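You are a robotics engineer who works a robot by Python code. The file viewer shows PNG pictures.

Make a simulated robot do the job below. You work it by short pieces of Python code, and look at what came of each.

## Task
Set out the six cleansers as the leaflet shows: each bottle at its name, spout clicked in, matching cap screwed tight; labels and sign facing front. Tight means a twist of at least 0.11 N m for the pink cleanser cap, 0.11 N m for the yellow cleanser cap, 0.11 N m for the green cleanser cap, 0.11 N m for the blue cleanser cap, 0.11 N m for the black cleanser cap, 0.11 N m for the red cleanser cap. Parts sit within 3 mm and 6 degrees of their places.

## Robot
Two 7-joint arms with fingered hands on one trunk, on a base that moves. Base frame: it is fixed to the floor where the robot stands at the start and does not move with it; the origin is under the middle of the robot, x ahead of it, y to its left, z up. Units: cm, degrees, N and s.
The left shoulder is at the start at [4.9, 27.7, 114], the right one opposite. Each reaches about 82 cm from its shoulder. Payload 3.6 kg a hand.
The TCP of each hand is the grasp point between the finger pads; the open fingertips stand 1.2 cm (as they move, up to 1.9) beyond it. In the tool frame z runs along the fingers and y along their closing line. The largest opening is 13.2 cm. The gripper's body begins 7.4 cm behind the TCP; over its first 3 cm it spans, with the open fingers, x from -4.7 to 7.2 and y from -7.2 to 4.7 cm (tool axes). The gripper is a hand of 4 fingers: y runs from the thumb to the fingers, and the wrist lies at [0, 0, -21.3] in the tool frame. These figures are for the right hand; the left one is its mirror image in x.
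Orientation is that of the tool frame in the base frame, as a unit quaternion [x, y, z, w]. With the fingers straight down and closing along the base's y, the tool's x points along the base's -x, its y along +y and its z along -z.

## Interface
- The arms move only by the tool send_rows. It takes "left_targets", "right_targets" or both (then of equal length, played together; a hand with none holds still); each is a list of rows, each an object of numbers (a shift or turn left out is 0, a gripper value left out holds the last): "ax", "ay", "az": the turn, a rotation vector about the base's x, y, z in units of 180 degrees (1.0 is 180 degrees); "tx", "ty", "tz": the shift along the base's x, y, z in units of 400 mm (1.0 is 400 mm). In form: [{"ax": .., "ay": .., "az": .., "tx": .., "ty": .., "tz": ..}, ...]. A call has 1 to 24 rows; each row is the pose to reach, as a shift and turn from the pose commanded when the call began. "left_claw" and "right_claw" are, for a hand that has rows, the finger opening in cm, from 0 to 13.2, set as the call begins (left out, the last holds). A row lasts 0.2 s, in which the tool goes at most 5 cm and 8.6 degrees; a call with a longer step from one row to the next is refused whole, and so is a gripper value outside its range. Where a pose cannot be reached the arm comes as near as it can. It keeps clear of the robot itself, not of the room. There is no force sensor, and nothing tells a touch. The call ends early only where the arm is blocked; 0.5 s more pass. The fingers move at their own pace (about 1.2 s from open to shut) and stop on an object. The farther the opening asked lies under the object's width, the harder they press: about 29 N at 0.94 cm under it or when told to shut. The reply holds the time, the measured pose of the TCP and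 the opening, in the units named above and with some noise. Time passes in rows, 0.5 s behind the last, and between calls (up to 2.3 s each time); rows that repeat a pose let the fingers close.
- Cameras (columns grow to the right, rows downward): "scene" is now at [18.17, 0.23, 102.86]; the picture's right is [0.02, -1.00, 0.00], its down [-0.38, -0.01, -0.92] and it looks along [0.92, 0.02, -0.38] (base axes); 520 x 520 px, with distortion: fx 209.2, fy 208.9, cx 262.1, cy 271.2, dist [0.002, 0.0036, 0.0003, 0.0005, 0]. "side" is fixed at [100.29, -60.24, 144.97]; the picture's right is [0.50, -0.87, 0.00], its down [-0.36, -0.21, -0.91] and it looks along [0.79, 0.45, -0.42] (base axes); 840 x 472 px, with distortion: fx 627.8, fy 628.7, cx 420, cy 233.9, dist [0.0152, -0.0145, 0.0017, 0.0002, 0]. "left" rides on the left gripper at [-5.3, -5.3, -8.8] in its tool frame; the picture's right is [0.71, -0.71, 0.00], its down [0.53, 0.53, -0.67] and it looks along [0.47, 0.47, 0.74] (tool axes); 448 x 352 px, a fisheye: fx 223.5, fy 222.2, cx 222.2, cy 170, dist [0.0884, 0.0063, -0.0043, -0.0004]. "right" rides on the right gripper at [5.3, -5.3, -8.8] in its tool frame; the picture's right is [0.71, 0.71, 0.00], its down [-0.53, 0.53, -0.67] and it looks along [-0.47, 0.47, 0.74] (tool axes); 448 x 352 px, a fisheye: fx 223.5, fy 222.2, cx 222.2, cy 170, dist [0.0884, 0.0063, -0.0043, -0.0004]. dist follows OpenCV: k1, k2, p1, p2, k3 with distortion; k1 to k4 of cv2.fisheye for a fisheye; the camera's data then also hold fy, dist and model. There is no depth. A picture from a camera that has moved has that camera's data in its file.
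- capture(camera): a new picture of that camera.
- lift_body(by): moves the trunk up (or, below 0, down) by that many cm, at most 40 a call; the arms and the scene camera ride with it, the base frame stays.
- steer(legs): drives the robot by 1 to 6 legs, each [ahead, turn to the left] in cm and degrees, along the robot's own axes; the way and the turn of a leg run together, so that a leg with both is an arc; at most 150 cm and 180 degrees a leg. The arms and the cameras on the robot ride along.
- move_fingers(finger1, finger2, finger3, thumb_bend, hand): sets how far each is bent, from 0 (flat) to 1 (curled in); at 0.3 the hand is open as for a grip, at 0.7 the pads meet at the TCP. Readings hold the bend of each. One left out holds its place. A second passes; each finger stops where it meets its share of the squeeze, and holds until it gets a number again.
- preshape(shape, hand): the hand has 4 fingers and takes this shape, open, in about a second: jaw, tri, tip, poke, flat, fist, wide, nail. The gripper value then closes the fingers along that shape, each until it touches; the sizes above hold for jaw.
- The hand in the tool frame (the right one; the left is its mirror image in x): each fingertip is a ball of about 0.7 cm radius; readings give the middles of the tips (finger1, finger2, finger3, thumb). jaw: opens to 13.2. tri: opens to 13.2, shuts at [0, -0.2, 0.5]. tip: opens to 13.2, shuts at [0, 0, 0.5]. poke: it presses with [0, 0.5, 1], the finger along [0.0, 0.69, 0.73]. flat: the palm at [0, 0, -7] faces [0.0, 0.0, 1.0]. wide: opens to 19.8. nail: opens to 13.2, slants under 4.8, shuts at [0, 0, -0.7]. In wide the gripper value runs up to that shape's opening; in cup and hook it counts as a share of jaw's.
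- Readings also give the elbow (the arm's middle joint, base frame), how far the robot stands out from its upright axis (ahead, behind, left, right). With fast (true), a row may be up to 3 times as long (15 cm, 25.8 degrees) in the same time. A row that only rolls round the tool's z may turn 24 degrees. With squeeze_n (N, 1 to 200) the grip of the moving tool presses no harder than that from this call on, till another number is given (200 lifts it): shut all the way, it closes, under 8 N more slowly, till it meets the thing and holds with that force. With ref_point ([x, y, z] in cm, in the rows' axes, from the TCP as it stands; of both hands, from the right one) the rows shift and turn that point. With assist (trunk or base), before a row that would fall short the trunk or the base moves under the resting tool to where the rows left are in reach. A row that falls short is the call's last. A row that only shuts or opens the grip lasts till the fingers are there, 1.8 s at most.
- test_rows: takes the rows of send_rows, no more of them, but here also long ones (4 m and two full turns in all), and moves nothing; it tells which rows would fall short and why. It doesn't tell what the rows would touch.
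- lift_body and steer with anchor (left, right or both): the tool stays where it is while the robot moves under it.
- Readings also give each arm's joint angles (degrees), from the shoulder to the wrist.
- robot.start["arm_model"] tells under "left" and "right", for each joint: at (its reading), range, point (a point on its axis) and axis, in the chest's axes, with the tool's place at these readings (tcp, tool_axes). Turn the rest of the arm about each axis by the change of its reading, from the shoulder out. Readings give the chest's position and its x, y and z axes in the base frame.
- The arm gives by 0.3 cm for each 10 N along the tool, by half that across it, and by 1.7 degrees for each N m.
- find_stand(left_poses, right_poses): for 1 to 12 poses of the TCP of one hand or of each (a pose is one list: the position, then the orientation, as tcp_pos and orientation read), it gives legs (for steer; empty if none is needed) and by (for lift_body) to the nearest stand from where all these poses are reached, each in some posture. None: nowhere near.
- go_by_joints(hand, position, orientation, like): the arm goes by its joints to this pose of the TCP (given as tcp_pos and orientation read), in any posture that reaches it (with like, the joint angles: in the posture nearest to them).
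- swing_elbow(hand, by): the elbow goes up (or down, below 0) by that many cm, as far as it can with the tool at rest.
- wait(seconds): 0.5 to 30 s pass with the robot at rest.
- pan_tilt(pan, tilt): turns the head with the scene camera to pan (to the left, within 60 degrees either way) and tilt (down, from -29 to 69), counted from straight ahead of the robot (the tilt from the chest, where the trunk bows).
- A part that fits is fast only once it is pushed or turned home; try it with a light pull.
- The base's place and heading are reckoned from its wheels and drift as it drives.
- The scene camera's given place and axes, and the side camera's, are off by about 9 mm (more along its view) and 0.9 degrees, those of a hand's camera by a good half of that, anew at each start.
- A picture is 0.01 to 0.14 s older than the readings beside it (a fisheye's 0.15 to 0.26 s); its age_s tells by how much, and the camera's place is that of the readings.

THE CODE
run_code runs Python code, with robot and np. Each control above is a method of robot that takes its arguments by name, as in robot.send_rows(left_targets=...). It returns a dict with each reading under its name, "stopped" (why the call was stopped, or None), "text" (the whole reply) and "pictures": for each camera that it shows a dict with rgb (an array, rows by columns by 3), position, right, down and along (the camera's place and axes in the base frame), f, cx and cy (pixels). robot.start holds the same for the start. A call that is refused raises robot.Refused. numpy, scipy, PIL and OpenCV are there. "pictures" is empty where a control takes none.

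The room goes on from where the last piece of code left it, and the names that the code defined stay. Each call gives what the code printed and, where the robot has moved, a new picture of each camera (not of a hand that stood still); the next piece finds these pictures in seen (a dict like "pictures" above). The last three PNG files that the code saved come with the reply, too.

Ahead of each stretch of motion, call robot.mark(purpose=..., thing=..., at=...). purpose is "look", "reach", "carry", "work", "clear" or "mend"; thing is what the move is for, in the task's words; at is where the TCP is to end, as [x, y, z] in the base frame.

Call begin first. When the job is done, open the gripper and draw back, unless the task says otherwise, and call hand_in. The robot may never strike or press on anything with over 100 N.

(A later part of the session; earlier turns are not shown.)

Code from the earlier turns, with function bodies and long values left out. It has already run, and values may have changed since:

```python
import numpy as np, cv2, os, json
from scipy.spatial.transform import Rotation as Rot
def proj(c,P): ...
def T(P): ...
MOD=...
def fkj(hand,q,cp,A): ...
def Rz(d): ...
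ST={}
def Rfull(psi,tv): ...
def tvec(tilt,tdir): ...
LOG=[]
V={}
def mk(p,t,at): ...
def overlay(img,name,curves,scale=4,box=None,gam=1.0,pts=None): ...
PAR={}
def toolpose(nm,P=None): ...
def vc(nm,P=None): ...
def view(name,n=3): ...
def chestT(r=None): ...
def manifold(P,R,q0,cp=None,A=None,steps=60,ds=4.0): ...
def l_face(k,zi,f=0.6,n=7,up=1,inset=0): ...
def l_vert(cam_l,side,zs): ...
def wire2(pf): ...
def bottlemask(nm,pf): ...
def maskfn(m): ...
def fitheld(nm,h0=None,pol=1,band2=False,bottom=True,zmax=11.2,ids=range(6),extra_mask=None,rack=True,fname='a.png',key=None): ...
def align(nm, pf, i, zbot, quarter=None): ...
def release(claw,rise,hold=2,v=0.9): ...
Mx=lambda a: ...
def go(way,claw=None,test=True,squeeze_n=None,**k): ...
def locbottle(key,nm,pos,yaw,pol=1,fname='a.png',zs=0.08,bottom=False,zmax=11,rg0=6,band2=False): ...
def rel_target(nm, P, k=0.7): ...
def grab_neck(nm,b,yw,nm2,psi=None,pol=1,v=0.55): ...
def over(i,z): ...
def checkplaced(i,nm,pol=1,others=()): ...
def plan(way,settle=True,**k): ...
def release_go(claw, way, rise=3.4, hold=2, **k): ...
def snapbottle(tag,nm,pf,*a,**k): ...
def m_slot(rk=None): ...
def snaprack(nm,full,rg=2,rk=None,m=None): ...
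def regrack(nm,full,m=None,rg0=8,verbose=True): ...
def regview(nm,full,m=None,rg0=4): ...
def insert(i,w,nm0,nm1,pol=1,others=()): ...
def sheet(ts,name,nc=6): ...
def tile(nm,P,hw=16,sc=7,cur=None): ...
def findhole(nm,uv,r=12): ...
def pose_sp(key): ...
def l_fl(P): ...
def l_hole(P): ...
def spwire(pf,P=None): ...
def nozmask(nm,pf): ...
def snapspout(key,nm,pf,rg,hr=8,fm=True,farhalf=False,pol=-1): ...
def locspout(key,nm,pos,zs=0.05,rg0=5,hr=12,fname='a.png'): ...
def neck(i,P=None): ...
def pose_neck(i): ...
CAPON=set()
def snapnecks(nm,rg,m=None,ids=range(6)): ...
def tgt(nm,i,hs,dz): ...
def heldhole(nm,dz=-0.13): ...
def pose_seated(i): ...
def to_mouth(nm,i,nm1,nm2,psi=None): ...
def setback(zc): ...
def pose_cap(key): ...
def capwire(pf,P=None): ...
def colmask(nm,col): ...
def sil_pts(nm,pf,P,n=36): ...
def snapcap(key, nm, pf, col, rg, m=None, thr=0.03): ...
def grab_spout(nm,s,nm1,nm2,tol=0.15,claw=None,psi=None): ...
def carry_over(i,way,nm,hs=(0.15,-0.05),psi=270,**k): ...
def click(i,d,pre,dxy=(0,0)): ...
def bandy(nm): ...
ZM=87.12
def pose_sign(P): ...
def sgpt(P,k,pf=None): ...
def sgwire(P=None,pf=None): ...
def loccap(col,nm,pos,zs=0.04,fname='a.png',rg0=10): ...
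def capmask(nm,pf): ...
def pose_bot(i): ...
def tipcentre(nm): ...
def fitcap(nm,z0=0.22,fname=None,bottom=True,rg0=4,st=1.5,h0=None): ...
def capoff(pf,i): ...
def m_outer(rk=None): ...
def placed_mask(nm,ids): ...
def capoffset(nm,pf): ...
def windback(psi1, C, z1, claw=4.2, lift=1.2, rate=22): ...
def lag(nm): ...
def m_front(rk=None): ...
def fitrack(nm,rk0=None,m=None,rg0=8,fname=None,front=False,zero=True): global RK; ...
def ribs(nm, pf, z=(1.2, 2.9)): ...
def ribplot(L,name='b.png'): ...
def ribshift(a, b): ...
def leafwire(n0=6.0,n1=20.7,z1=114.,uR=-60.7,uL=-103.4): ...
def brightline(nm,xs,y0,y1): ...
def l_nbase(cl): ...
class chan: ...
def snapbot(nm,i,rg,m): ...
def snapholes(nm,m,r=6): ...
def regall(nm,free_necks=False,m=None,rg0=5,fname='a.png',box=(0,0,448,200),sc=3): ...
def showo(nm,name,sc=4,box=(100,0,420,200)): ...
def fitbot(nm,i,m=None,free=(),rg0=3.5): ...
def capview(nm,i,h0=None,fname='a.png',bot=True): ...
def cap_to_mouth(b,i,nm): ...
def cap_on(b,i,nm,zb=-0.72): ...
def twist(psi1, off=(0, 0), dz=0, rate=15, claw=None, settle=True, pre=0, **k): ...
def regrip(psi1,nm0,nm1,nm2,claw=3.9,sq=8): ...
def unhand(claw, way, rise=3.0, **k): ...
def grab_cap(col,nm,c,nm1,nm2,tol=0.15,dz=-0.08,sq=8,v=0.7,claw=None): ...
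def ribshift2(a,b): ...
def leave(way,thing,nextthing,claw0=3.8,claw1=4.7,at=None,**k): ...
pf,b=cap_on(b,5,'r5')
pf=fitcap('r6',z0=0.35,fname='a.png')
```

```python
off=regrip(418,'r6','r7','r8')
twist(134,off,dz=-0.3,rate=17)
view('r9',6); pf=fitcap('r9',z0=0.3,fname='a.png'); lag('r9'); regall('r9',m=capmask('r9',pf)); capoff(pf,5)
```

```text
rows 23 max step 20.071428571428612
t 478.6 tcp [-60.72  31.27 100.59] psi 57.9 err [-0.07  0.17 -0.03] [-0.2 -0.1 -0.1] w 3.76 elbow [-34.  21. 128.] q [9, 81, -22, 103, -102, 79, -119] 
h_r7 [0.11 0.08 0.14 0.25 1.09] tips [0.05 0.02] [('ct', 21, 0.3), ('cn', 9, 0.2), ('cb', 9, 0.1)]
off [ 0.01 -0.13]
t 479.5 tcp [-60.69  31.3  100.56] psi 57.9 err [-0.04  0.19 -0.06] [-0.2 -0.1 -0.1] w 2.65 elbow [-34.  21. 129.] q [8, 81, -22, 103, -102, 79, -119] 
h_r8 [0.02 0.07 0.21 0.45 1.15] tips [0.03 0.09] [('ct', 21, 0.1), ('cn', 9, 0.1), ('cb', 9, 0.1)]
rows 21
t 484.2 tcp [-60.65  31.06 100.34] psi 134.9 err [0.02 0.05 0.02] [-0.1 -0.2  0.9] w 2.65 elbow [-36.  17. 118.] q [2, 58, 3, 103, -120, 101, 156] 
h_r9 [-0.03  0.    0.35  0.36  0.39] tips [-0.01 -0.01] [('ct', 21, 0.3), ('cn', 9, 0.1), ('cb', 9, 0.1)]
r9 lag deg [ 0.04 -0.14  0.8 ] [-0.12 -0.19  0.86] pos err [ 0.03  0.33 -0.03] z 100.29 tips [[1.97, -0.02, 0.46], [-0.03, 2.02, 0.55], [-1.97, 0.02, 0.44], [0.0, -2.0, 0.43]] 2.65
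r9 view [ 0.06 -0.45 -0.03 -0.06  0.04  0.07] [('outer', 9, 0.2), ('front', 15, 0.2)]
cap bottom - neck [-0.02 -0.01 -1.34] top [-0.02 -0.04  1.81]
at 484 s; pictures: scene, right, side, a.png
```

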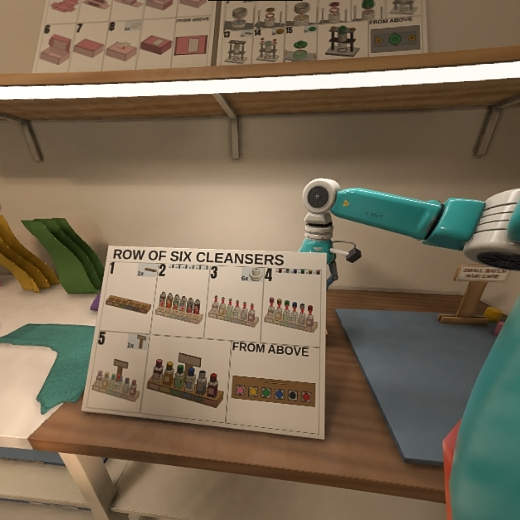

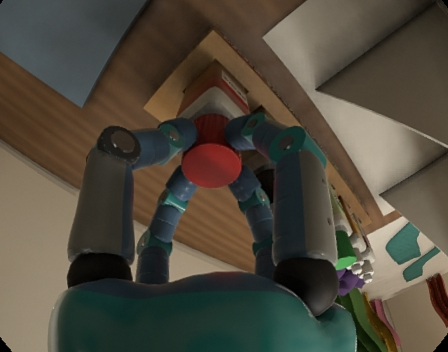

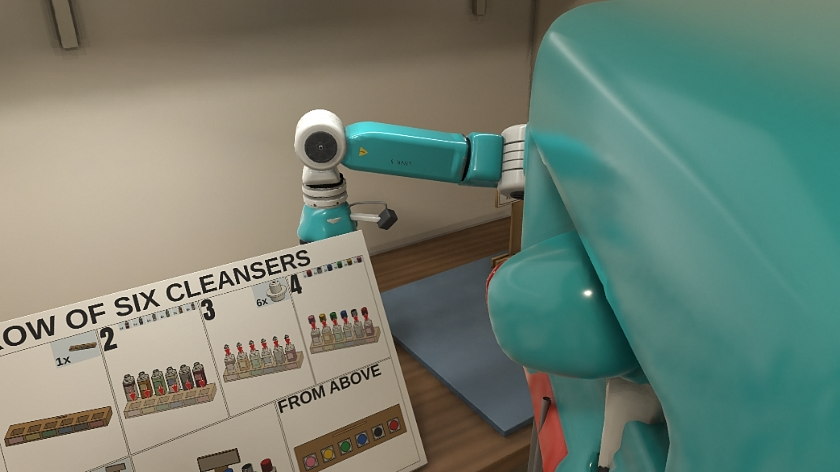

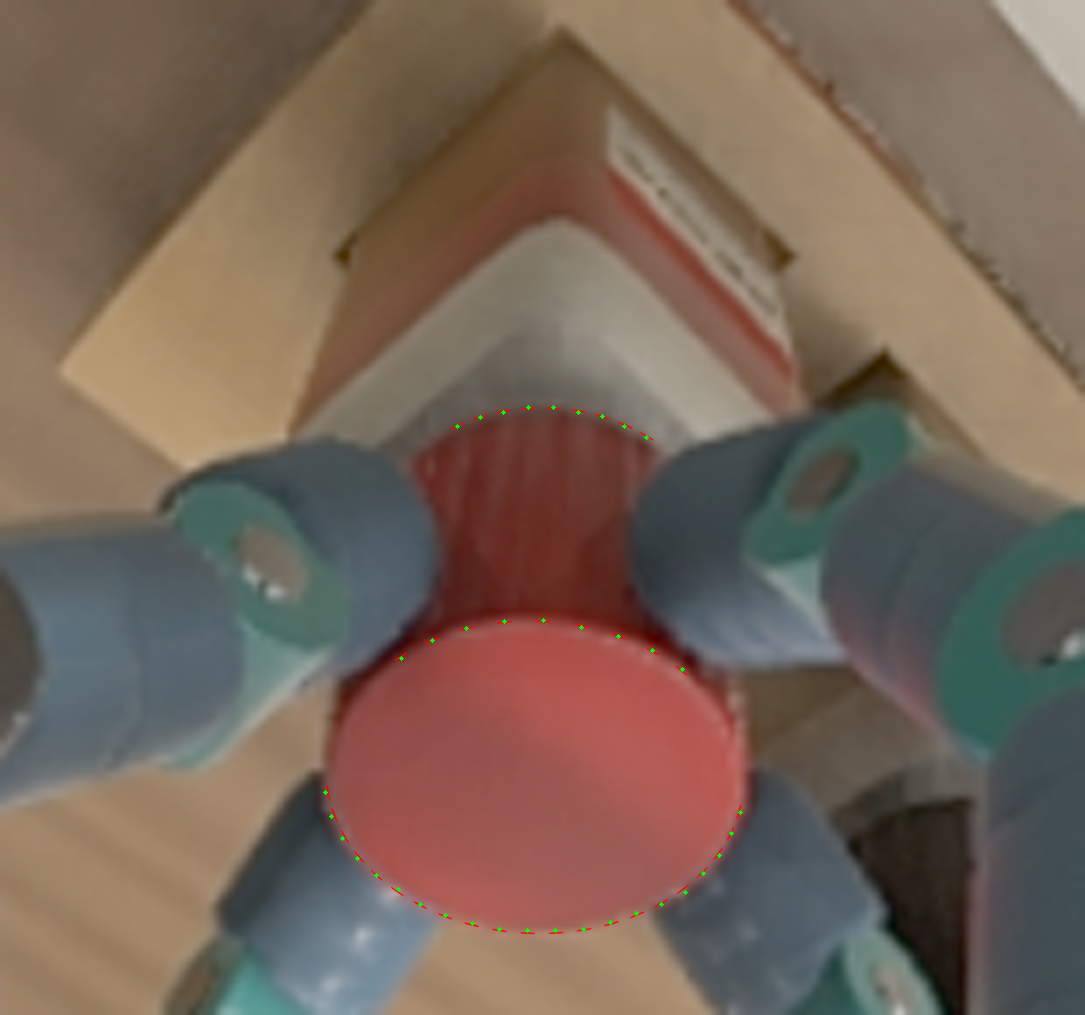

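```python
twist(129,capoffset('r9',pf),rate=3)
view('r10',6); pf=fitcap('r10',z0=0.3); lag('r10'); ribshift2('r9','r10'); regall('r10',m=capmask('r10',pf)); capoff(pf,5)
```

```text
rows 6
t 485.9 tcp [-60.81  31.2  100.31] psi 129.8 err [-0.15  0.19 -0.01] [-0.2 -0.3  0.8] w 2.65 elbow [-36.  17. 117.] q [3, 57, 3, 103, -121, 102, 160] 
h_r10 [0.01 0.05 0.31 0.37 0.73] tips [ 0.07 -0.  ] [('ct', 21, 0.3), ('cn', 9, 0.1), ('cb', 9, 0.1)]
r10 lag deg [-0.13 -0.24  0.86] [-0.19 -0.28  0.83] pos err [-0.01  0.27 -0.08] z 100.24 tips [[2.07, 0.04, 0.63], [0.01, 1.91, 0.46], [-1.97, 0.02, 0.44], [0.0, -2.0, 0.43]] 2.65
r9 r10 [(np.float64(-8.0), np.float64(0.23)), (np.float64(-7.0), np.float64(0.44)), (np.float64(-6.0), np.float64(0.53)), (np.float64(-5.0), np.float64(0.46)), (np.float64(-4.0), np.float64(0.21)), (np.float64(-3.0), np.float64(-0.18)), (np.float64(-2.0), np.float64(-0.57)), (np.float64(-1.0), np.float64(-0.82)), (np.float64(0.0), np.float64(-0.86)), (np.float64(1.0), np.float64(-0.66)), (np.float64(2.0), np.float64(-0.26)), (np.float64(3.0), np.float64(0.23)), (np.float64(4.0), np.float64(0.67)), (np.float64(5.0), np.float64(0.9)), (np.float64(6.0), np.float64(0.89)), (np.float64(7.0), np.float64(0.69)), (np.float64(8.0), np.float64(0.35))]
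r10 view [ 0.03 -0.36  0.05 -0.04  0.04  0.11] [('outer', 8, 0.3), ('front', 18, 0.2)]
cap bottom - neck [-0.03  0.01 -1.35] top [-0.03 -0.02  1.79]
at 486 s; pictures: scene, right, side, b.png
```

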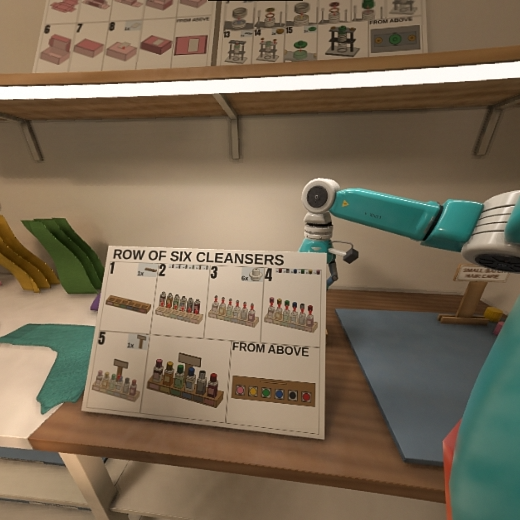

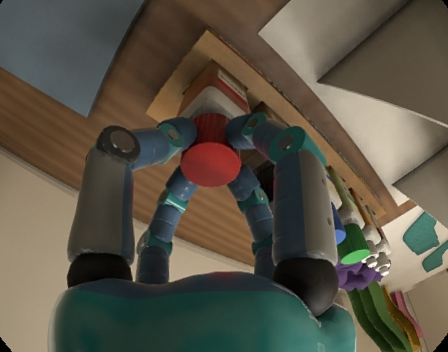

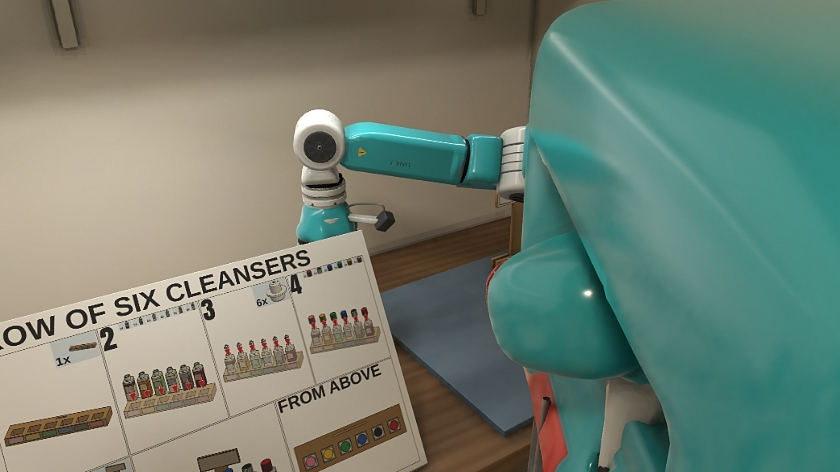

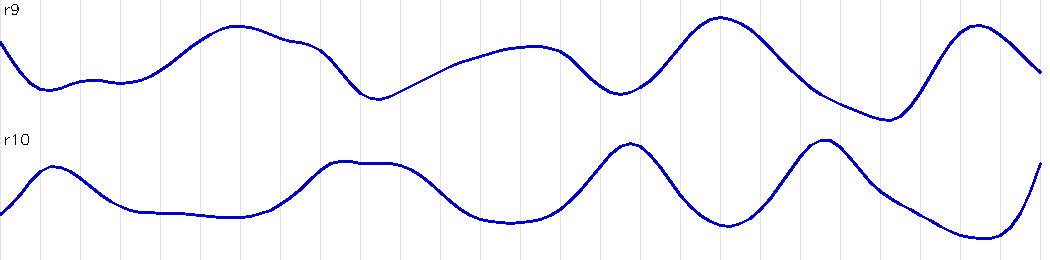

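```python
CAPON.add(5)
def handballs(op):
    # spheres (x toward psi, y, h above TCP, r) in the hand's psi frame
    rt=op/2+0.7; d=rt-2.375; B=[]
    chain=np.array([[rt,-0.5,0.8],[3.45+0.85*d,0.7,0.9],[4.85+0.55*d,3.1,1.1],[3.8,7.0,1.2]])
    for k in range(4):
        a=np.radians(45+90*k)
        for c0,c1 in zip(chain[:-1],chain[1:]):
            for t in np.linspace(0,1,5)[:-1]:
                r,h,s=c0+(c1-c0)*t; B.append([r*np.cos(a),r*np.sin(a),h,s,0])
    for h,r in ((8.2,4.7),(9.5,4.5),(11,3.9),(12.5,3.4),(14,3.3),(16,3.3)):
        for a in np.radians(np.arange(0,360,20)): B.append([(r-0.9)*np.cos(a),(r-0.9)*np.sin(a),h,0.9,1])
    B.append([0,0,21.3,5.6,2]); B.append([-8.9,0,10.8,2.5,3])
    for r in (4.5,6,7.5): B.append([-r,0,12.5,1.5,3])
    return np.array(B)
def placeballs(B,P,psi,tv):
    R=Rot.from_rotvec(tv).as_matrix()@Rz(psi); return np.array(P)+B[:,:3]@R.T
def dbox(X,lo,hi):
    c=(np.array(lo)+hi)/2; h=(np.array(hi)-lo)/2; q=np.abs(X-c)-h; return np.linalg.norm(np.maximum(q,0),axis=1)+np.minimum(q.max(1),0)
def dcyl(X,c,r,z0,z1):
    q=np.c_[np.hypot(X[:,0]-c[0],X[:,1]-c[1])-r,np.abs(X[:,2]-(z0+z1)/2)-(z1-z0)/2]; return np.linalg.norm(np.maximum(q,0),axis=1)+np.minimum(q.max(1),0)
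SG=np.array([-16.55,39.7]); CP={'pink':np.array([-10.33,34.9]),'yellow':np.array([-6.6,42.05])}
def obst(skip=()):
    O={'board':lambda X:dbox(X,(SG[0]-6.1,SG[1]-0.45,100.05),(SG[0]+6.1,SG[1]+0.5,104.8)),'post':lambda X:dbox(X,(SG[0]-2,SG[1]-0.35,87),(SG[0]+2,SG[1]+0.35,101)),
       'holder':lambda X:dbox(X,(SG[0]-6,SG[1]-1.05,87),(SG[0]+6,SG[1]+1.15,88.8)),'mat':lambda X:X[:,2]-ZM,'wall':lambda X:1.7-X[:,0]}
    for k,c in CP.items(): O[k]=(lambda c:lambda X:dcyl(X,c,1.62,87,90.25))(c)
    return {k:f for k,f in O.items() if k not in skip}
def clear(P,psi,tv,op,O):
    B=handballs(op); X=placeballs(B,P,psi,tv); return {k:round(float((f(X)-B[:,3]).min()),2) for k,f in O.items()}
def grippose(c,tilt,az,zc):
    tv=tvec(tilt,az+180); ax=Rot.from_rotvec(tv).as_matrix()[:,2]; return np.r_[c,zc]+0.5*ax,tv,ax
cp,A=chestT(); sh=fkj('right',np.array(ST['right_joint angles']),cp,A)[2][1]; print('shoulder',sh,'chest',cp)
for col,L in (('pink',[(10,225,135),(13,225,135),(13,250,90),(15,250,70),(15,240,90),(16,245,65),(18,270,90)]),('yellow',[(22,270,90),(25,270,90),(25,285,105),(28,270,90),(28,260,80),(28,280,100),(30,250,70)])):
    for tilt,az,psi in L:
        P,tv,ax=grippose(CP[col],tilt,az,89.3 if col=='pink' else 89.1); w=P+21.3*ax
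        print(col,tilt,az,psi,'d %.1f'%np.linalg.norm(w-sh),'hor %.1f'%np.hypot(*(w-sh)[:2]),'wz %.1f'%w[2],clear(P,psi,tv,4.8,obst(['pink'] if col=='yellow' else [])))
seenz={}
for c_,s in LOG:
    seenz[(round(s['chest position'][2]/3))]=(round(s['t']),np.round(s['chest position'],1).tolist(),np.round(s['chest axes'],2).tolist())
print(seenz); print(robot.start['chest position'],robot.start['chest axes']); print([k for k in ST if k!='pictures'])
```

```text
shoulder [-47.75  -6.91 133.97] chest [-62.34 -31.19 133.82]
pink 10 225 135 d 57.2 hor 52.3 wz 110.8 {'board': 1.18, 'post': 1.69, 'holder': 0.33, 'mat': 1.0, 'wall': 4.62, 'pink': 0.66, 'yellow': 2.65}
pink 13 225 135 d 56.3 hor 51.2 wz 110.5 {'board': 1.55, 'post': 1.8, 'holder': 0.42, 'mat': 0.89, 'wall': 5.03, 'pink': 0.64, 'yellow': 2.77}
pink 13 250 90 d 56.7 hor 51.6 wz 110.5 {'board': 1.98, 'post': 0.47, 'holder': 0.98, 'mat': 0.75, 'wall': 7.48, 'pink': 0.61, 'yellow': 2.37}
pink 15 250 70 d 56.1 hor 50.9 wz 110.4 {'board': 2.22, 'post': 0.68, 'holder': 0.67, 'mat': 0.81, 'wall': 6.53, 'pink': 0.63, 'yellow': 3.4}
pink 15 240 90 d 55.8 hor 50.6 wz 110.4 {'board': 2.1, 'post': 0.49, 'holder': 0.93, 'mat': 0.6, 'wall': 7.66, 'pink': 0.58, 'yellow': 2.49}
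pink 16 245 65 d 55.7 hor 50.4 wz 110.3 {'board': 2.29, 'post': 0.92, 'holder': 0.63, 'mat': 0.78, 'wall': 6.48, 'pink': 0.62, 'yellow': 3.72}
pink 18 270 90 d 56.6 hor 51.3 wz 110.0 {'board': 2.77, 'post': 1.0, 'holder': 1.24, 'mat': 0.7, 'wall': 6.43, 'pink': 0.61, 'yellow': 2.52}
yellow 22 270 90 d 63.0 hor 57.9 wz 109.3 {'board': 0.34, 'post': 3.31, 'holder': 0.23, 'mat': 0.36, 'wall': 2.7, 'yellow': 0.57}
yellow 25 270 90 d 62.5 hor 57.2 wz 108.9 {'board': 0.44, 'post': 3.32, 'holder': 0.13, 'mat': 0.25, 'wall': 2.7, 'yellow': 0.54}
yellow 25 285 105 d 64.3 hor 59.2 wz 108.9 {'board': 1.05, 'post': 3.7, 'holder': 1.12, 'mat': 0.25, 'wall': 0.32, 'yellow': 0.54}
yellow 28 270 90 d 62.0 hor 56.5 wz 108.3 {'board': 0.6, 'post': 3.38, 'holder': 0.04, 'mat': 0.15, 'wall': 2.7, 'yellow': 0.5}
yellow 28 260 80 d 61.0 hor 55.3 wz 108.3 {'board': 0.06, 'post': 2.67, 'holder': -0.42, 'mat': 0.15, 'wall': 3.27, 'yellow': 0.5}
yellow 28 280 100 d 63.3 hor 57.9 wz 108.3 {'board': 1.1, 'post': 3.83, 'holder': 0.76, 'mat': 0.15, 'wall': 0.92, 'yellow': 0.5}
yellow 30 250 70 d 59.8 hor 53.8 wz 108.0 {'board': -0.35, 'post': 1.75, 'holder': -0.71, 'mat': 0.08, 'wall': 3.23, 'yellow': 0.48}
{45: (486, [135.3, -62.8, 133.8], [[-0.46, 0.89, -0.0], [-0.89, -0.46, 0.0], [-0.0, 0.0, 1.0]]), 47: (65, [133.2, -63.6, 139.5], [[0.03, 1.0, -0.0], [-1.0, 0.03, 0.0], [0.0, 0.0, 1.0]]), 44: (368, [135.2, -62.9, 133.4], [[-0.46, 0.89, -0.0], [-0.89, -0.46, -0.0], [-0.0, 0.0, 1.0]])}
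[0.94, 0.05, 112.24] [[0.9992, -0.0001, -0.0389], [0.0001, 1.0, 0.0], [0.0389, 0.0, 0.9992]]
['stopped', 'text', 't', 'left_tcp_pos', 'left_orientation', 'left_width', 'left_shape', 'left_bend', 'left_fingertips', 'left_joint angles', 'left_elbow', 'right_tcp_pos', 'right_orientation', 'right_width', 'right_shape', 'right_bend', 'right_fingertips', 'right_joint angles', 'right_elbow', "right joints allow a turn about the tool's z of", 'trunk travel left (down, up)', 'robot x, y, heading', 'stands out', 'chest position', 'chest axes', 'head pan, tilt']
at 486 s; pictures: none, as the robot has not moved
```

```python
def ik(P,R,q0,cp,A):
    m=MOD['right']; q=np.array(q0,float)
    for k in range(80):
        p,Rr,pts,J=fkj('right',q,cp,A); e=np.r_[P-p,Rot.from_matrix(R@Rr.T).as_rotvec()*30]
        if np.linalg.norm(e)<0.02: break
        d=np.degrees(J.T@np.linalg.solve(J@J.T+0.5*np.eye(6),e)); q=np.clip(q+d*min(1,8/np.abs(d).max()),m['rg'][:,0]+3,m['rg'][:,1]-3)
    return q,np.linalg.norm(e),pts
q0=[-40,57,28,60,-105,70,110]
res=[]
for tilt in (10,13,16,19):
  for az in range(220,290,10):
    for psi in range(50,150,10):
        P,tv,ax=grippose(CP['pink'],tilt,az,89.35); O=obst(['pink','mat'])
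        c=min(min(clear(P+ax*s*0.5+[0,0,s*0.5],psi,tv,4.6,O).values()) for s in (0,1.5,3))
        res.append((c,tilt,az,psi))
res.sort(reverse=True)
for T_ in (10,13,16,19):
  for c,tilt,az,psi in [r for r in res if r[1]==T_][:6]:
    P,tv,ax=grippose(CP['pink'],tilt,az,89.35); q,e,pts=ik(P,Rfull(psi,tv),q0,cp,A); print(c,tilt,az,psi,q.round(),round(e,2),pts[3].round())
print(ST['left_tcp_pos'],T(ST['left_tcp_pos']),T(ST['left_elbow']),ST['stands out'],ST['trunk travel left (down, up)'])
```

```text
1.31 10 260 110 [ -37.   56.   34.   44. -102.   60.   96.] 0.01 [-22.   7. 121.]
1.3 10 270 110 [ -36.   56.   35.   41. -101.   61.   93.] 0.0 [-22.   7. 121.]
1.28 10 280 110 [-34.  57.  36.  38. -99.  62.  90.] 0.0 [-23.   8. 121.]
1.24 10 250 110 [ -37.   56.   33.   46. -104.   59.   99.] 0.0 [-22.   7. 122.]
1.08 10 240 110 [ -37.   57.   32.   47. -106.   59.  101.] 0.0 [-22.   7. 122.]
1.04 10 280 100 [-34.  57.  36.  38. -99.  62. 100.] 0.0 [-23.   8. 121.]
1.4 13 260 110 [ -39.   54.   35.   48. -103.   57.   98.] 0.01 [-21.   5. 121.]
1.4 13 250 110 [ -40.   55.   34.   50. -106.   56.  102.] 0.0 [-21.   5. 121.]
1.39 13 270 110 [ -38.   54.   37.   45. -101.   58.   94.] 0.01 [-22.   6. 121.]
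1.36 13 280 110 [-37.  55.  38.  42. -98.  60.  90.] 0.0 [-22.   6. 121.]
1.29 13 240 110 [ -40.   55.   32.   52. -108.   56.  105.] 0.0 [-21.   5. 122.]
1.26 13 280 100 [-37.  55.  38.  42. -99.  60. 100.] 0.0 [-22.   6. 121.]
1.5 16 260 110 [ -41.   52.   36.   52. -104.   54.  100.] 0.02 [-21.   4. 121.]
1.5 16 250 110 [ -42.   53.   34.   55. -107.   53.  104.] 0.02 [-21.   4. 121.]
1.49 16 280 100 [-38.  53.  40.  45. -98.  57. 100.] 0.01 [-22.   5. 121.]
1.48 16 270 110 [ -40.   52.   38.   49. -101.   55.   95.] 0.0 [-21.   4. 121.]
1.48 16 270 100 [ -40.   52.   39.   49. -101.   55.  105.] 0.01 [-21.   4. 121.]
1.45 16 240 110 [ -42.   54.   33.   56. -110.   53.  109.] 0.01 [-21.   4. 122.]
1.68 19 280 100 [-40.  51.  41.  47. -98.  55.  99.] 0.0 [-21.   4. 120.]
1.6 19 270 100 [ -41.   50.   40.   52. -102.   52.  105.] 0.0 [-21.   3. 120.]
1.6 19 260 110 [ -43.   50.   37.   56. -105.   50.  101.] 0.0 [-20.   3. 121.]
1.6 19 250 110 [ -44.   51.   35.   58. -110.   50.  107.] 0.0 [-20.   3. 121.]
1.58 19 270 110 [ -42.   50.   39.   52. -101.   52.   95.] 0.0 [-21.   3. 121.]
1.58 19 240 110 [ -44.   52.   33.   60. -113.   50.  112.] 0.0 [-20.   3. 122.]
[94.33, -33.76, 125.22] [-112.09  -24.47  125.22] [-112.56  -51.82  137.69] [52.9, 25.8, 52.9, 61.6] [-61.5, 6.1]
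at 486 s; pictures: none, as the robot has not moved
```

```python
def armclear(q,cp,A):
    p,R,pts,J=fkj('right',np.array(q,float),cp,A); out=[]
    for a,b_ in ((pts[1],pts[3]),(pts[3],pts[5])):
        X=a+np.linspace(0,1,40)[:,None]*(b_-a); out.append(dbox(X,(-104,19,105),(-61,20.3,112.5)).min())
    return np.round(out+[dbox(pts[3][None],(-104,19,105),(-61,20.3,112.5))[0]],1)
for c_,s in LOG:
    if c_['P'][0]<-83 and s['t']>100 and abs(s['chest position'][2]-133.7)<1:
        print(round(s['t']),c_['P'].round(1),round(float(c_['psi'])),T(s['right_elbow']).round(),np.round(s['right_joint angles']).astype(int).tolist(),armclear(s['right_joint angles'],*chestT(s)))
for i in (0,1):
    print('pocket',i)
    for q,e,el,mg in manifold(np.r_[neck(i)[:2],100.4],Rfull(270,np.zeros(3)),[50,50,-40,60,-110,90,30])[::2]:
        if mg>0 and el[2]<132: print(q.round(),el.round(),armclear(q,cp,A))
```

```text
100 [-85.7  31.4  98.6] 269 [-59.  24. 128.] [62, 52, -70, 66, -96, 76, 36] [15.7 13.2 15.7]
103 [-85.7  31.4 102.2] 269 [-58.  24. 130.] [64, 56, -69, 70, -95, 79, 37] [17.7 15.6 17.7]
284 [-85.7  31.1 103.2] 270 [-58.  22. 126.] [57, 50, -51, 67, -107, 88, 33] [14.3 14.  14.3]
286 [-85.7  31.4 101.4] 270 [-58.  22. 126.] [56, 49, -52, 65, -108, 86, 32] [13.5 13.1 13.5]
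287 [-85.6  31.3 101.2] 270 [-58.  22. 125.] [56, 49, -52, 65, -108, 86, 32] [13.4 13.  13.4]
288 [-85.6  31.3 100.2] 270 [-59.  22. 125.] [55, 49, -52, 64, -108, 85, 32] [13.1 12.6 13.1]
289 [-85.6  31.3  99.7] 270 [-59.  22. 125.] [55, 49, -52, 64, -108, 85, 31] [13.  12.5 13. ]
290 [-85.6  31.3 101.3] 270 [-58.  22. 126.] [56, 49, -52, 65, -107, 86, 32] [13.5 13.1 13.5]
291 [-85.6  31.3 100.6] 270 [-58.  22. 125.] [56, 49, -52, 64, -108, 86, 32] [13.2 12.7 13.2]
306 [-91.7  31.2 103.2] 270 [-65.  20. 127.] [64, 38, -51, 47, -110, 88, 26] [14.1 13.7 14.1]
307 [-91.9  31.2 103.2] 270 [-65.  19. 127.] [65, 38, -51, 46, -110, 88, 26] [14.1 13.7 14.1]
308 [-92.   31.3 101.4] 270 [-66.  19. 126.] [64, 36, -52, 42, -111, 85, 24] [13.6 12.7 13.6]
310 [-91.8  31.3 101. ] 270 [-66.  19. 126.] [64, 36, -52, 42, -111, 85, 24] [13.4 12.5 13.4]
311 [-91.7  31.3 100.1] 270 [-66.  19. 126.] [64, 36, -52, 42, -111, 84, 24] [13.3 12.3 13.3]
312 [-91.7  31.3  99.6] 270 [-66.  19. 126.] [64, 35, -52, 41, -111, 84, 24] [13.2 12.1 13.2]
314 [-91.7  31.3 101.2] 270 [-66.  19. 126.] [64, 36, -52, 43, -111, 85, 25] [13.5 12.7 13.5]
315 [-91.7  31.3 100.5] 270 [-66.  19. 126.] [64, 36, -52, 42, -111, 85, 24] [13.4 12.4 13.4]
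pocket 0
[  55.   20.   -1.   42. -161.   98.   11.] [-68.  14. 121.] [9.4 8.4 9.4]
[  56.   22.   -6.   42. -155.   97.   13.] [-68.  15. 121.] [9.4 8.6 9.4]
[  56.   24.  -11.   42. -150.   96.   15.] [-67.  15. 121.] [9.5 8.8 9.5]
[  56.   25.  -16.   42. -145.   95.   16.] [-67.  16. 122.] [9.7 9.2 9.7]
[  57.   27.  -22.   42. -139.   93.   18.] [-67.  16. 122.] [10.   9.5 10. ]
[  58.   29.  -27.   42. -134.   92.   20.] [-66.  17. 123.] [10.4  9.9 10.4]
[  59.   31.  -33.   42. -129.   90.   21.] [-66.  17. 123.] [10.9 10.4 10.9]
[  60.   32.  -38.   42. -124.   89.   22.] [-66.  18. 124.] [11.5 10.8 11.5]
[  61.   34.  -44.   43. -119.   87.   23.] [-66.  18. 125.] [12.1 11.3 12.1]
[  62.   34.  -46.   43. -116.   86.   24.] [-66.  18. 125.] [12.4 11.6 12.4]
[  63.   36.  -52.   43. -111.   84.   25.] [-66.  19. 126.] [13.2 12.1 13.2]
[  65.   37.  -57.   43. -106.   82.   25.] [-66.  19. 126.] [13.9 12.5 13.9]
[  66.   38.  -63.   43. -101.   80.   26.] [-66.  19. 127.] [14.7 12.9 14.7]
[ 68.  39. -69.  43. -97.  78.  26.] [-66.  19. 128.] [15.4 13.2 15.4]
[ 70.  39. -74.  43. -92.  76.  26.] [-66.  20. 129.] [16.2 13.5 16.2]
[ 72.  40. -80.  43. -87.  74.  26.] [-66.  20. 129.] [17.  13.7 17. ]
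[ 74.  40. -86.  43. -82.  72.  26.] [-67.  20. 130.] [17.7 13.9 17.7]
[ 76.  40. -91.  43. -77.  70.  26.] [-67.  20. 131.] [18.4 14.  18.4]
[ 77.  40. -97.  43. -72.  68.  25.] [-67.  19. 132.] [19.1 14.  19.1]
pocket 1
[  43.   22.    3.   65. -160.  108.   11.] [-63.  14. 115.] [5.5 4.3 5.5]
[  43.   25.   -2.   65. -155.  107.   13.] [-62.  15. 116.] [5.  4.4 5. ]
[  43.   28.   -6.   65. -150.  106.   16.] [-61.  16. 116.] [4.9 4.6 4.9]
[  43.   30.  -11.   65. -145.  104.   19.] [-61.  17. 117.] [5. 5. 5.]
[  44.   33.  -16.   65. -140.  102.   21.] [-60.  18. 118.] [5.5 5.5 5.5]
[  45.   36.  -20.   65. -135.  100.   23.] [-60.  19. 119.] [6.3 6.3 6.3]
[  46.   38.  -25.   65. -130.   98.   25.] [-59.  19. 120.] [7.3 7.2 7.3]
[  47.   41.  -30.   65. -125.   96.   27.] [-59.  20. 121.] [8.4 8.2 8.4]
[  49.   43.  -36.   65. -121.   93.   29.] [-58.  21. 122.] [9.5 9.2 9.5]
[  50.   45.  -41.   65. -116.   90.   30.] [-58.  21. 123.] [10.7 10.3 10.7]
[  51.   46.  -44.   65. -114.   89.   31.] [-58.  22. 123.] [11.2 10.9 11.2]
[  53.   48.  -49.   65. -110.   86.   32.] [-58.  22. 124.] [12.4 11.9 12.4]
[  56.   50.  -55.   65. -106.   84.   33.] [-58.  22. 126.] [13.6 12.8 13.6]
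[  58.   51.  -60.   65. -102.   81.   34.] [-58.  23. 127.] [14.8 13.5 14.8]
[ 61.  52. -66.  66. -98.  78.  34.] [-58.  23. 128.] [15.9 13.9 15.9]
[ 64.  53. -72.  66. -94.  75.  34.] [-59.  23. 129.] [17.1 14.1 17.1]
[ 66.  54. -78.  66. -90.  73.  34.] [-59.  23. 130.] [18.1 14.2 18.1]
[ 69.  54. -83.  66. -87.  70.  34.] [-59.  23. 131.] [19.2 14.2 19.2]
at 486 s; pictures: none, as the robot has not moved
```

```python
Pp,tvp,axp=grippose(CP['pink'],12,255,89.35)
H=Pp+[-0.3,-1.0,3.6]
way=[(-54,30.3,103.8,130,tvp*0.05),(-38,29,100,122,tvp*0.5),(-20,29.5,95.5,113,tvp*0.95),(H[0]-1.5,H[1]-1.3,H[2]+0.4,110,tvp),(H[0],H[1],H[2],110,tvp)]
Y,k0=unhand(3.8,way,v=3.6,ve=0.9)
def pathclear(Y,op,O):
    out={}
    Yi=np.array([np.interp(np.linspace(0,len(Y)-1,len(Y)*3),np.arange(len(Y)),Y[:,j]) for j in range(7)]).T
    for y in Yi:
        for k,v in clear(y[:3],y[3],y[4:],op,O).items(): out[k]=min(out.get(k,99),v)
    return out
print(H,pathclear(Y,4.7,obst()))
```

```text
rows 23
[-10.66  33.8   93.44] {'board': 1.79, 'post': 2.89, 'holder': 4.53, 'mat': 4.41, 'wall': 6.69, 'pink': 2.32, 'yellow': 4.78}
at 486 s; pictures: scene, side
```

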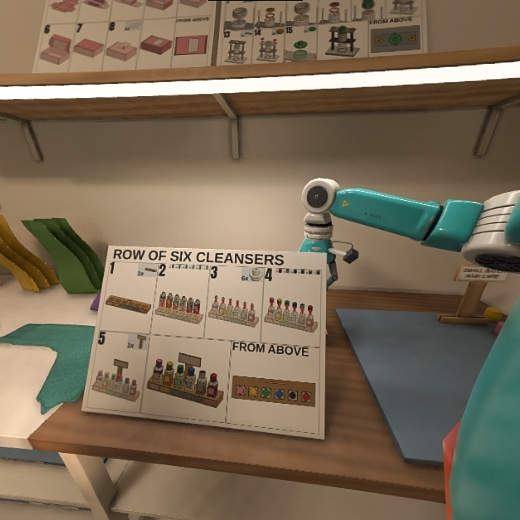

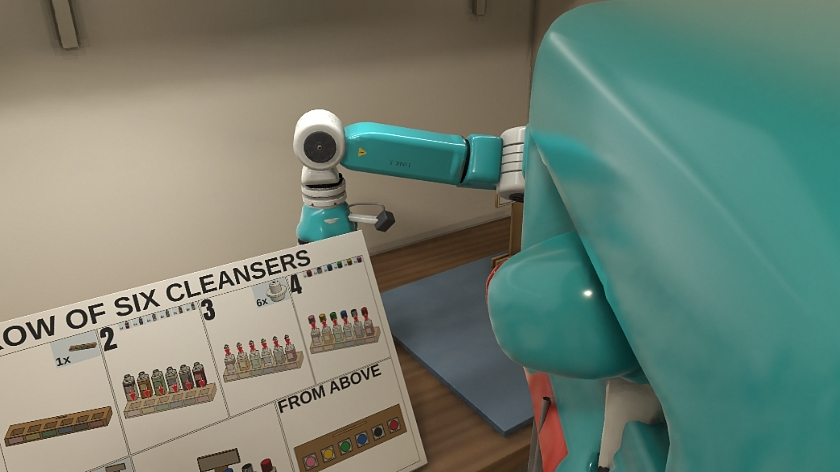

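```python
H=Pp+[-0.4,-1.7,3.2]
way=[(-54,30.3,103.8,130,tvp*0.05),(-38,29,100,122,tvp*0.5),(-20,29.5,95.3,113,tvp*0.95),(H[0]-1.5,H[1]-1.1,H[2]+0.4,110,tvp),(H[0],H[1],H[2],110,tvp)]
leave(way,'red cleanser cap','pink cleanser cap',claw1=4.6,at=Pp,v=3.6,ve=0.9)
view('s0',5); c=loccap('pink','s0',np.r_[CP['pink'],90.22],zs=0.01)
print(PAR['sg'],PAR['sgd'])
```

```text
rows 23
t 491.3 tcp [-10.82  33.37  92.98] psi 110.7 err [-0.07  0.27 -0.06] [-0.4  0.   0.1] w 4.46 elbow [-20.   2. 121.] q [-43, 49, 48, 61, -114, 67, 103] 
cpink [-10.42  35.19  90.22] 30 rms 0.91
[-17.05  39.94   1.62  -0.04] [12.2  17.65  4.72  0.59  3.95 11.95  1.72  0.95]
at 491 s; pictures: scene, right, side, a.png
```

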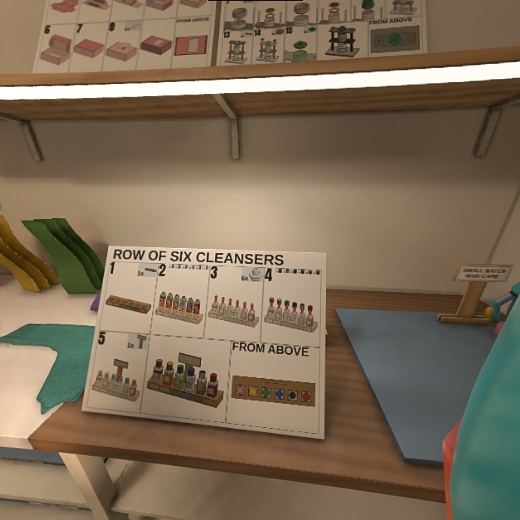

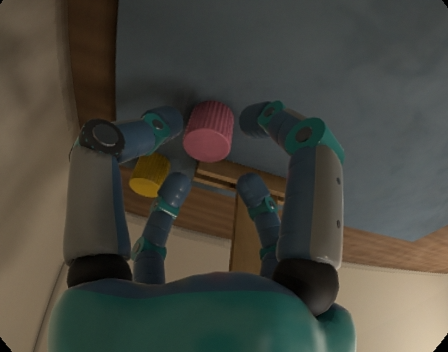

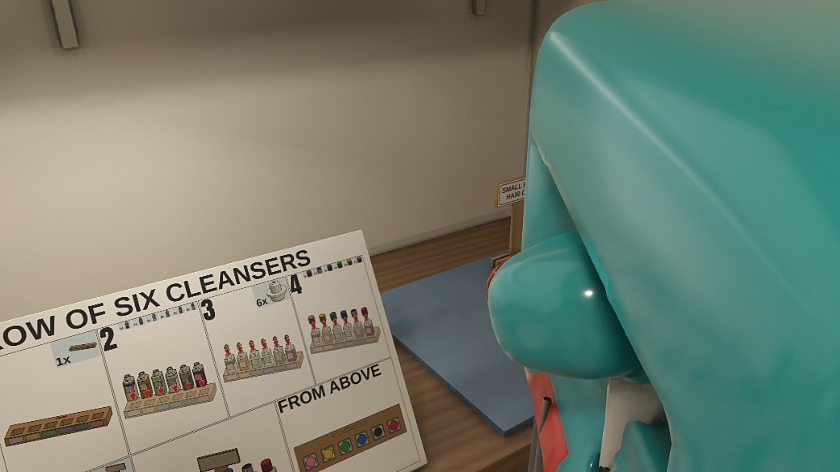

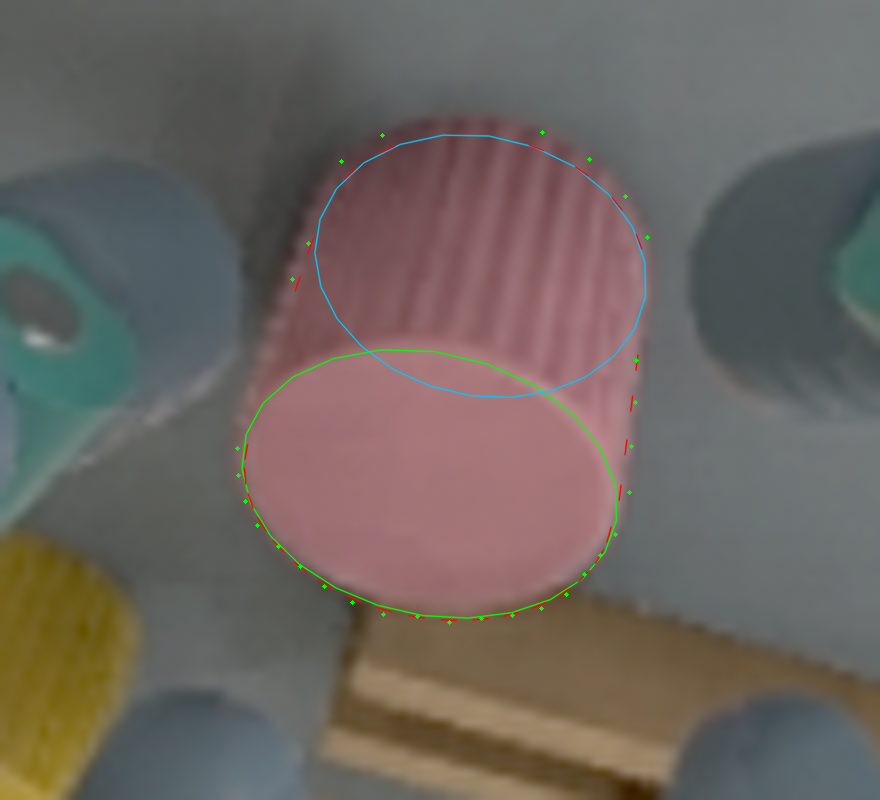

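```python
c=loccap('pink','s0',np.r_[c[:2],90.22],zs=0.3,fname=None)
cy=loccap('yellow','s0',np.r_[CP['yellow'],90.22],zs=0.01,fname='a.png')
P2=dict(PAR); P2['sg']=PAR['sg']+[0.5,-0.25,0,0]; cv=vc('s0')
def dens(q,n=8): return np.vstack([np.linspace(a,b_,n) for a,b_ in zip(q[:-1],q[1:])])
overlay(V['s0'],'b.png',[(proj(cv,dens(q)),1) for q in sgwire(P2)]+[(proj(cv,q),k) for kk in ('cpink','cyellow') for q,k in capwire(pose_cap(kk))[1:]],scale=7,box=(120,90,300,280),gam=0.55)
```

```text
cpink [-10.33  34.75  90.6 ] 32 rms 0.44
cyellow [-6.52 43.26 90.22] 26 rms 0.69
at 491 s; pictures: a.png, b.png
```

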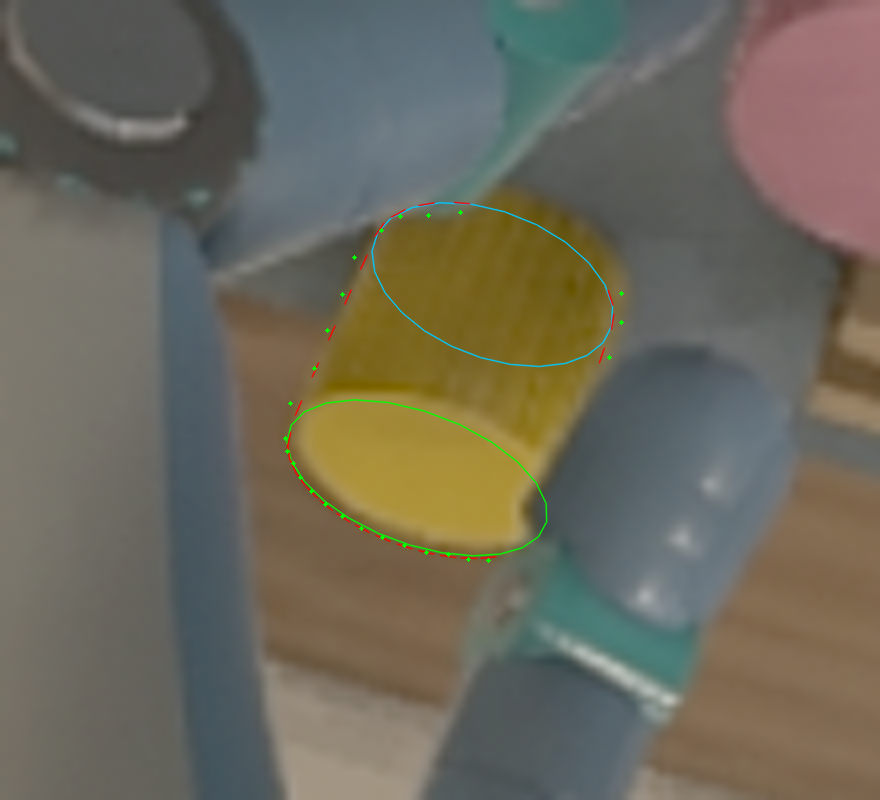

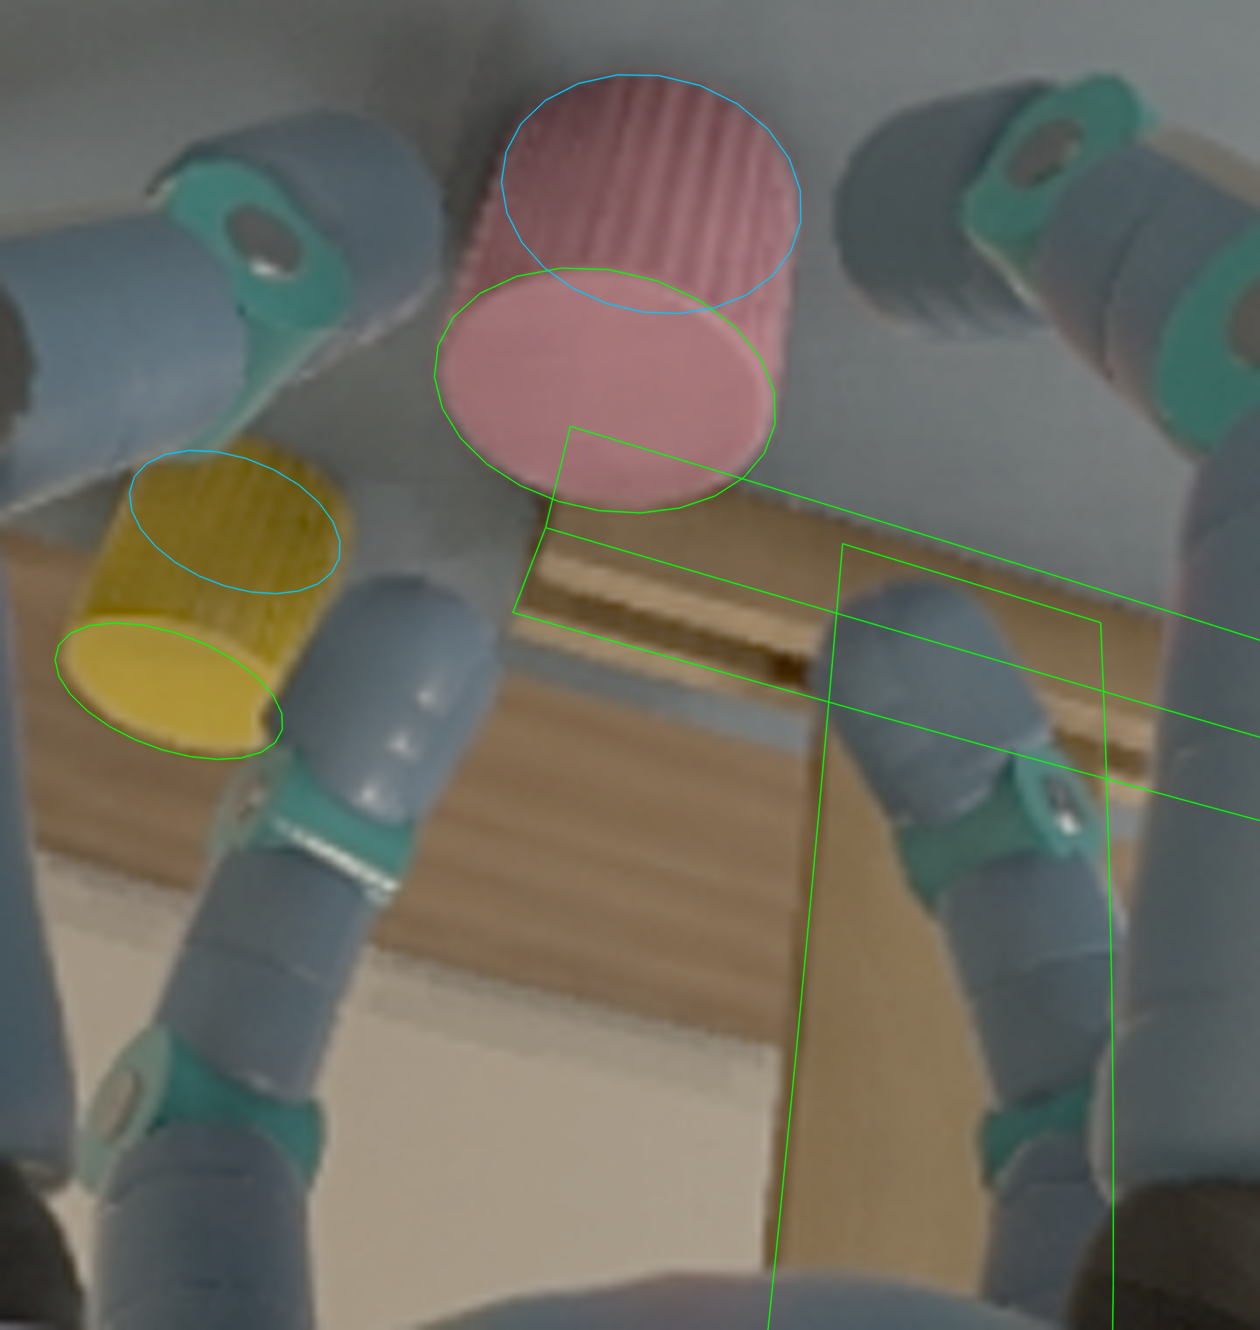

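```python
CP['pink']=np.array([-10.38,34.98]); CP['yellow']=np.array([-6.6,42.7]); SG=np.array([-16.5,39.8])
Pp,tvp,axp=grippose(CP['pink'],12,255,89.4); t=rel_target('s0',Pp); print(Pp,t)
way=[(t[0]-0.08,t[1]-0.3,t[2]+2.55,110,tvp),(t[0],t[1]-0.03,t[2]+1.5,110,tvp),(t[0],t[1],t[2],110,tvp)]
Y=plan(way,v=0.7,w=3); print(pathclear(Y+np.r_[Pp-t,0,0,0,0],4.6,obst()))
go(way,v=0.7,w=3)
view('s1',5); c2=loccap('pink','s1',np.r_[CP['pink'],90.25],zs=0.15,fname='a.png',rg0=6); print('tool',toolpose('s1')[0],'want',grippose(c2[:2],12,255,c2[2]-0.85)[0])
```

```text
[-10.41  34.88  89.89] [-10.51  34.78  89.93]
{'board': 1.52, 'post': 1.92, 'holder': 1.34, 'mat': 0.87, 'wall': 6.46, 'pink': 0.52, 'yellow': 2.61}
rows 9
t 493.2 tcp [-10.59  34.96  89.82] psi 110.7 err [-0.09  0.19 -0.11] [-0.4  0.   0.1] w 4.46 elbow [-22.   5. 120.] q [-35, 52, 44, 48, -114, 63, 97] 
cpink [-10.56  34.87  90.49] 24 rms 0.46
tool [-10.58  35.03  89.91] want [-10.59  34.77  90.13]
at 493 s; pictures: scene, right, side, a.png
```

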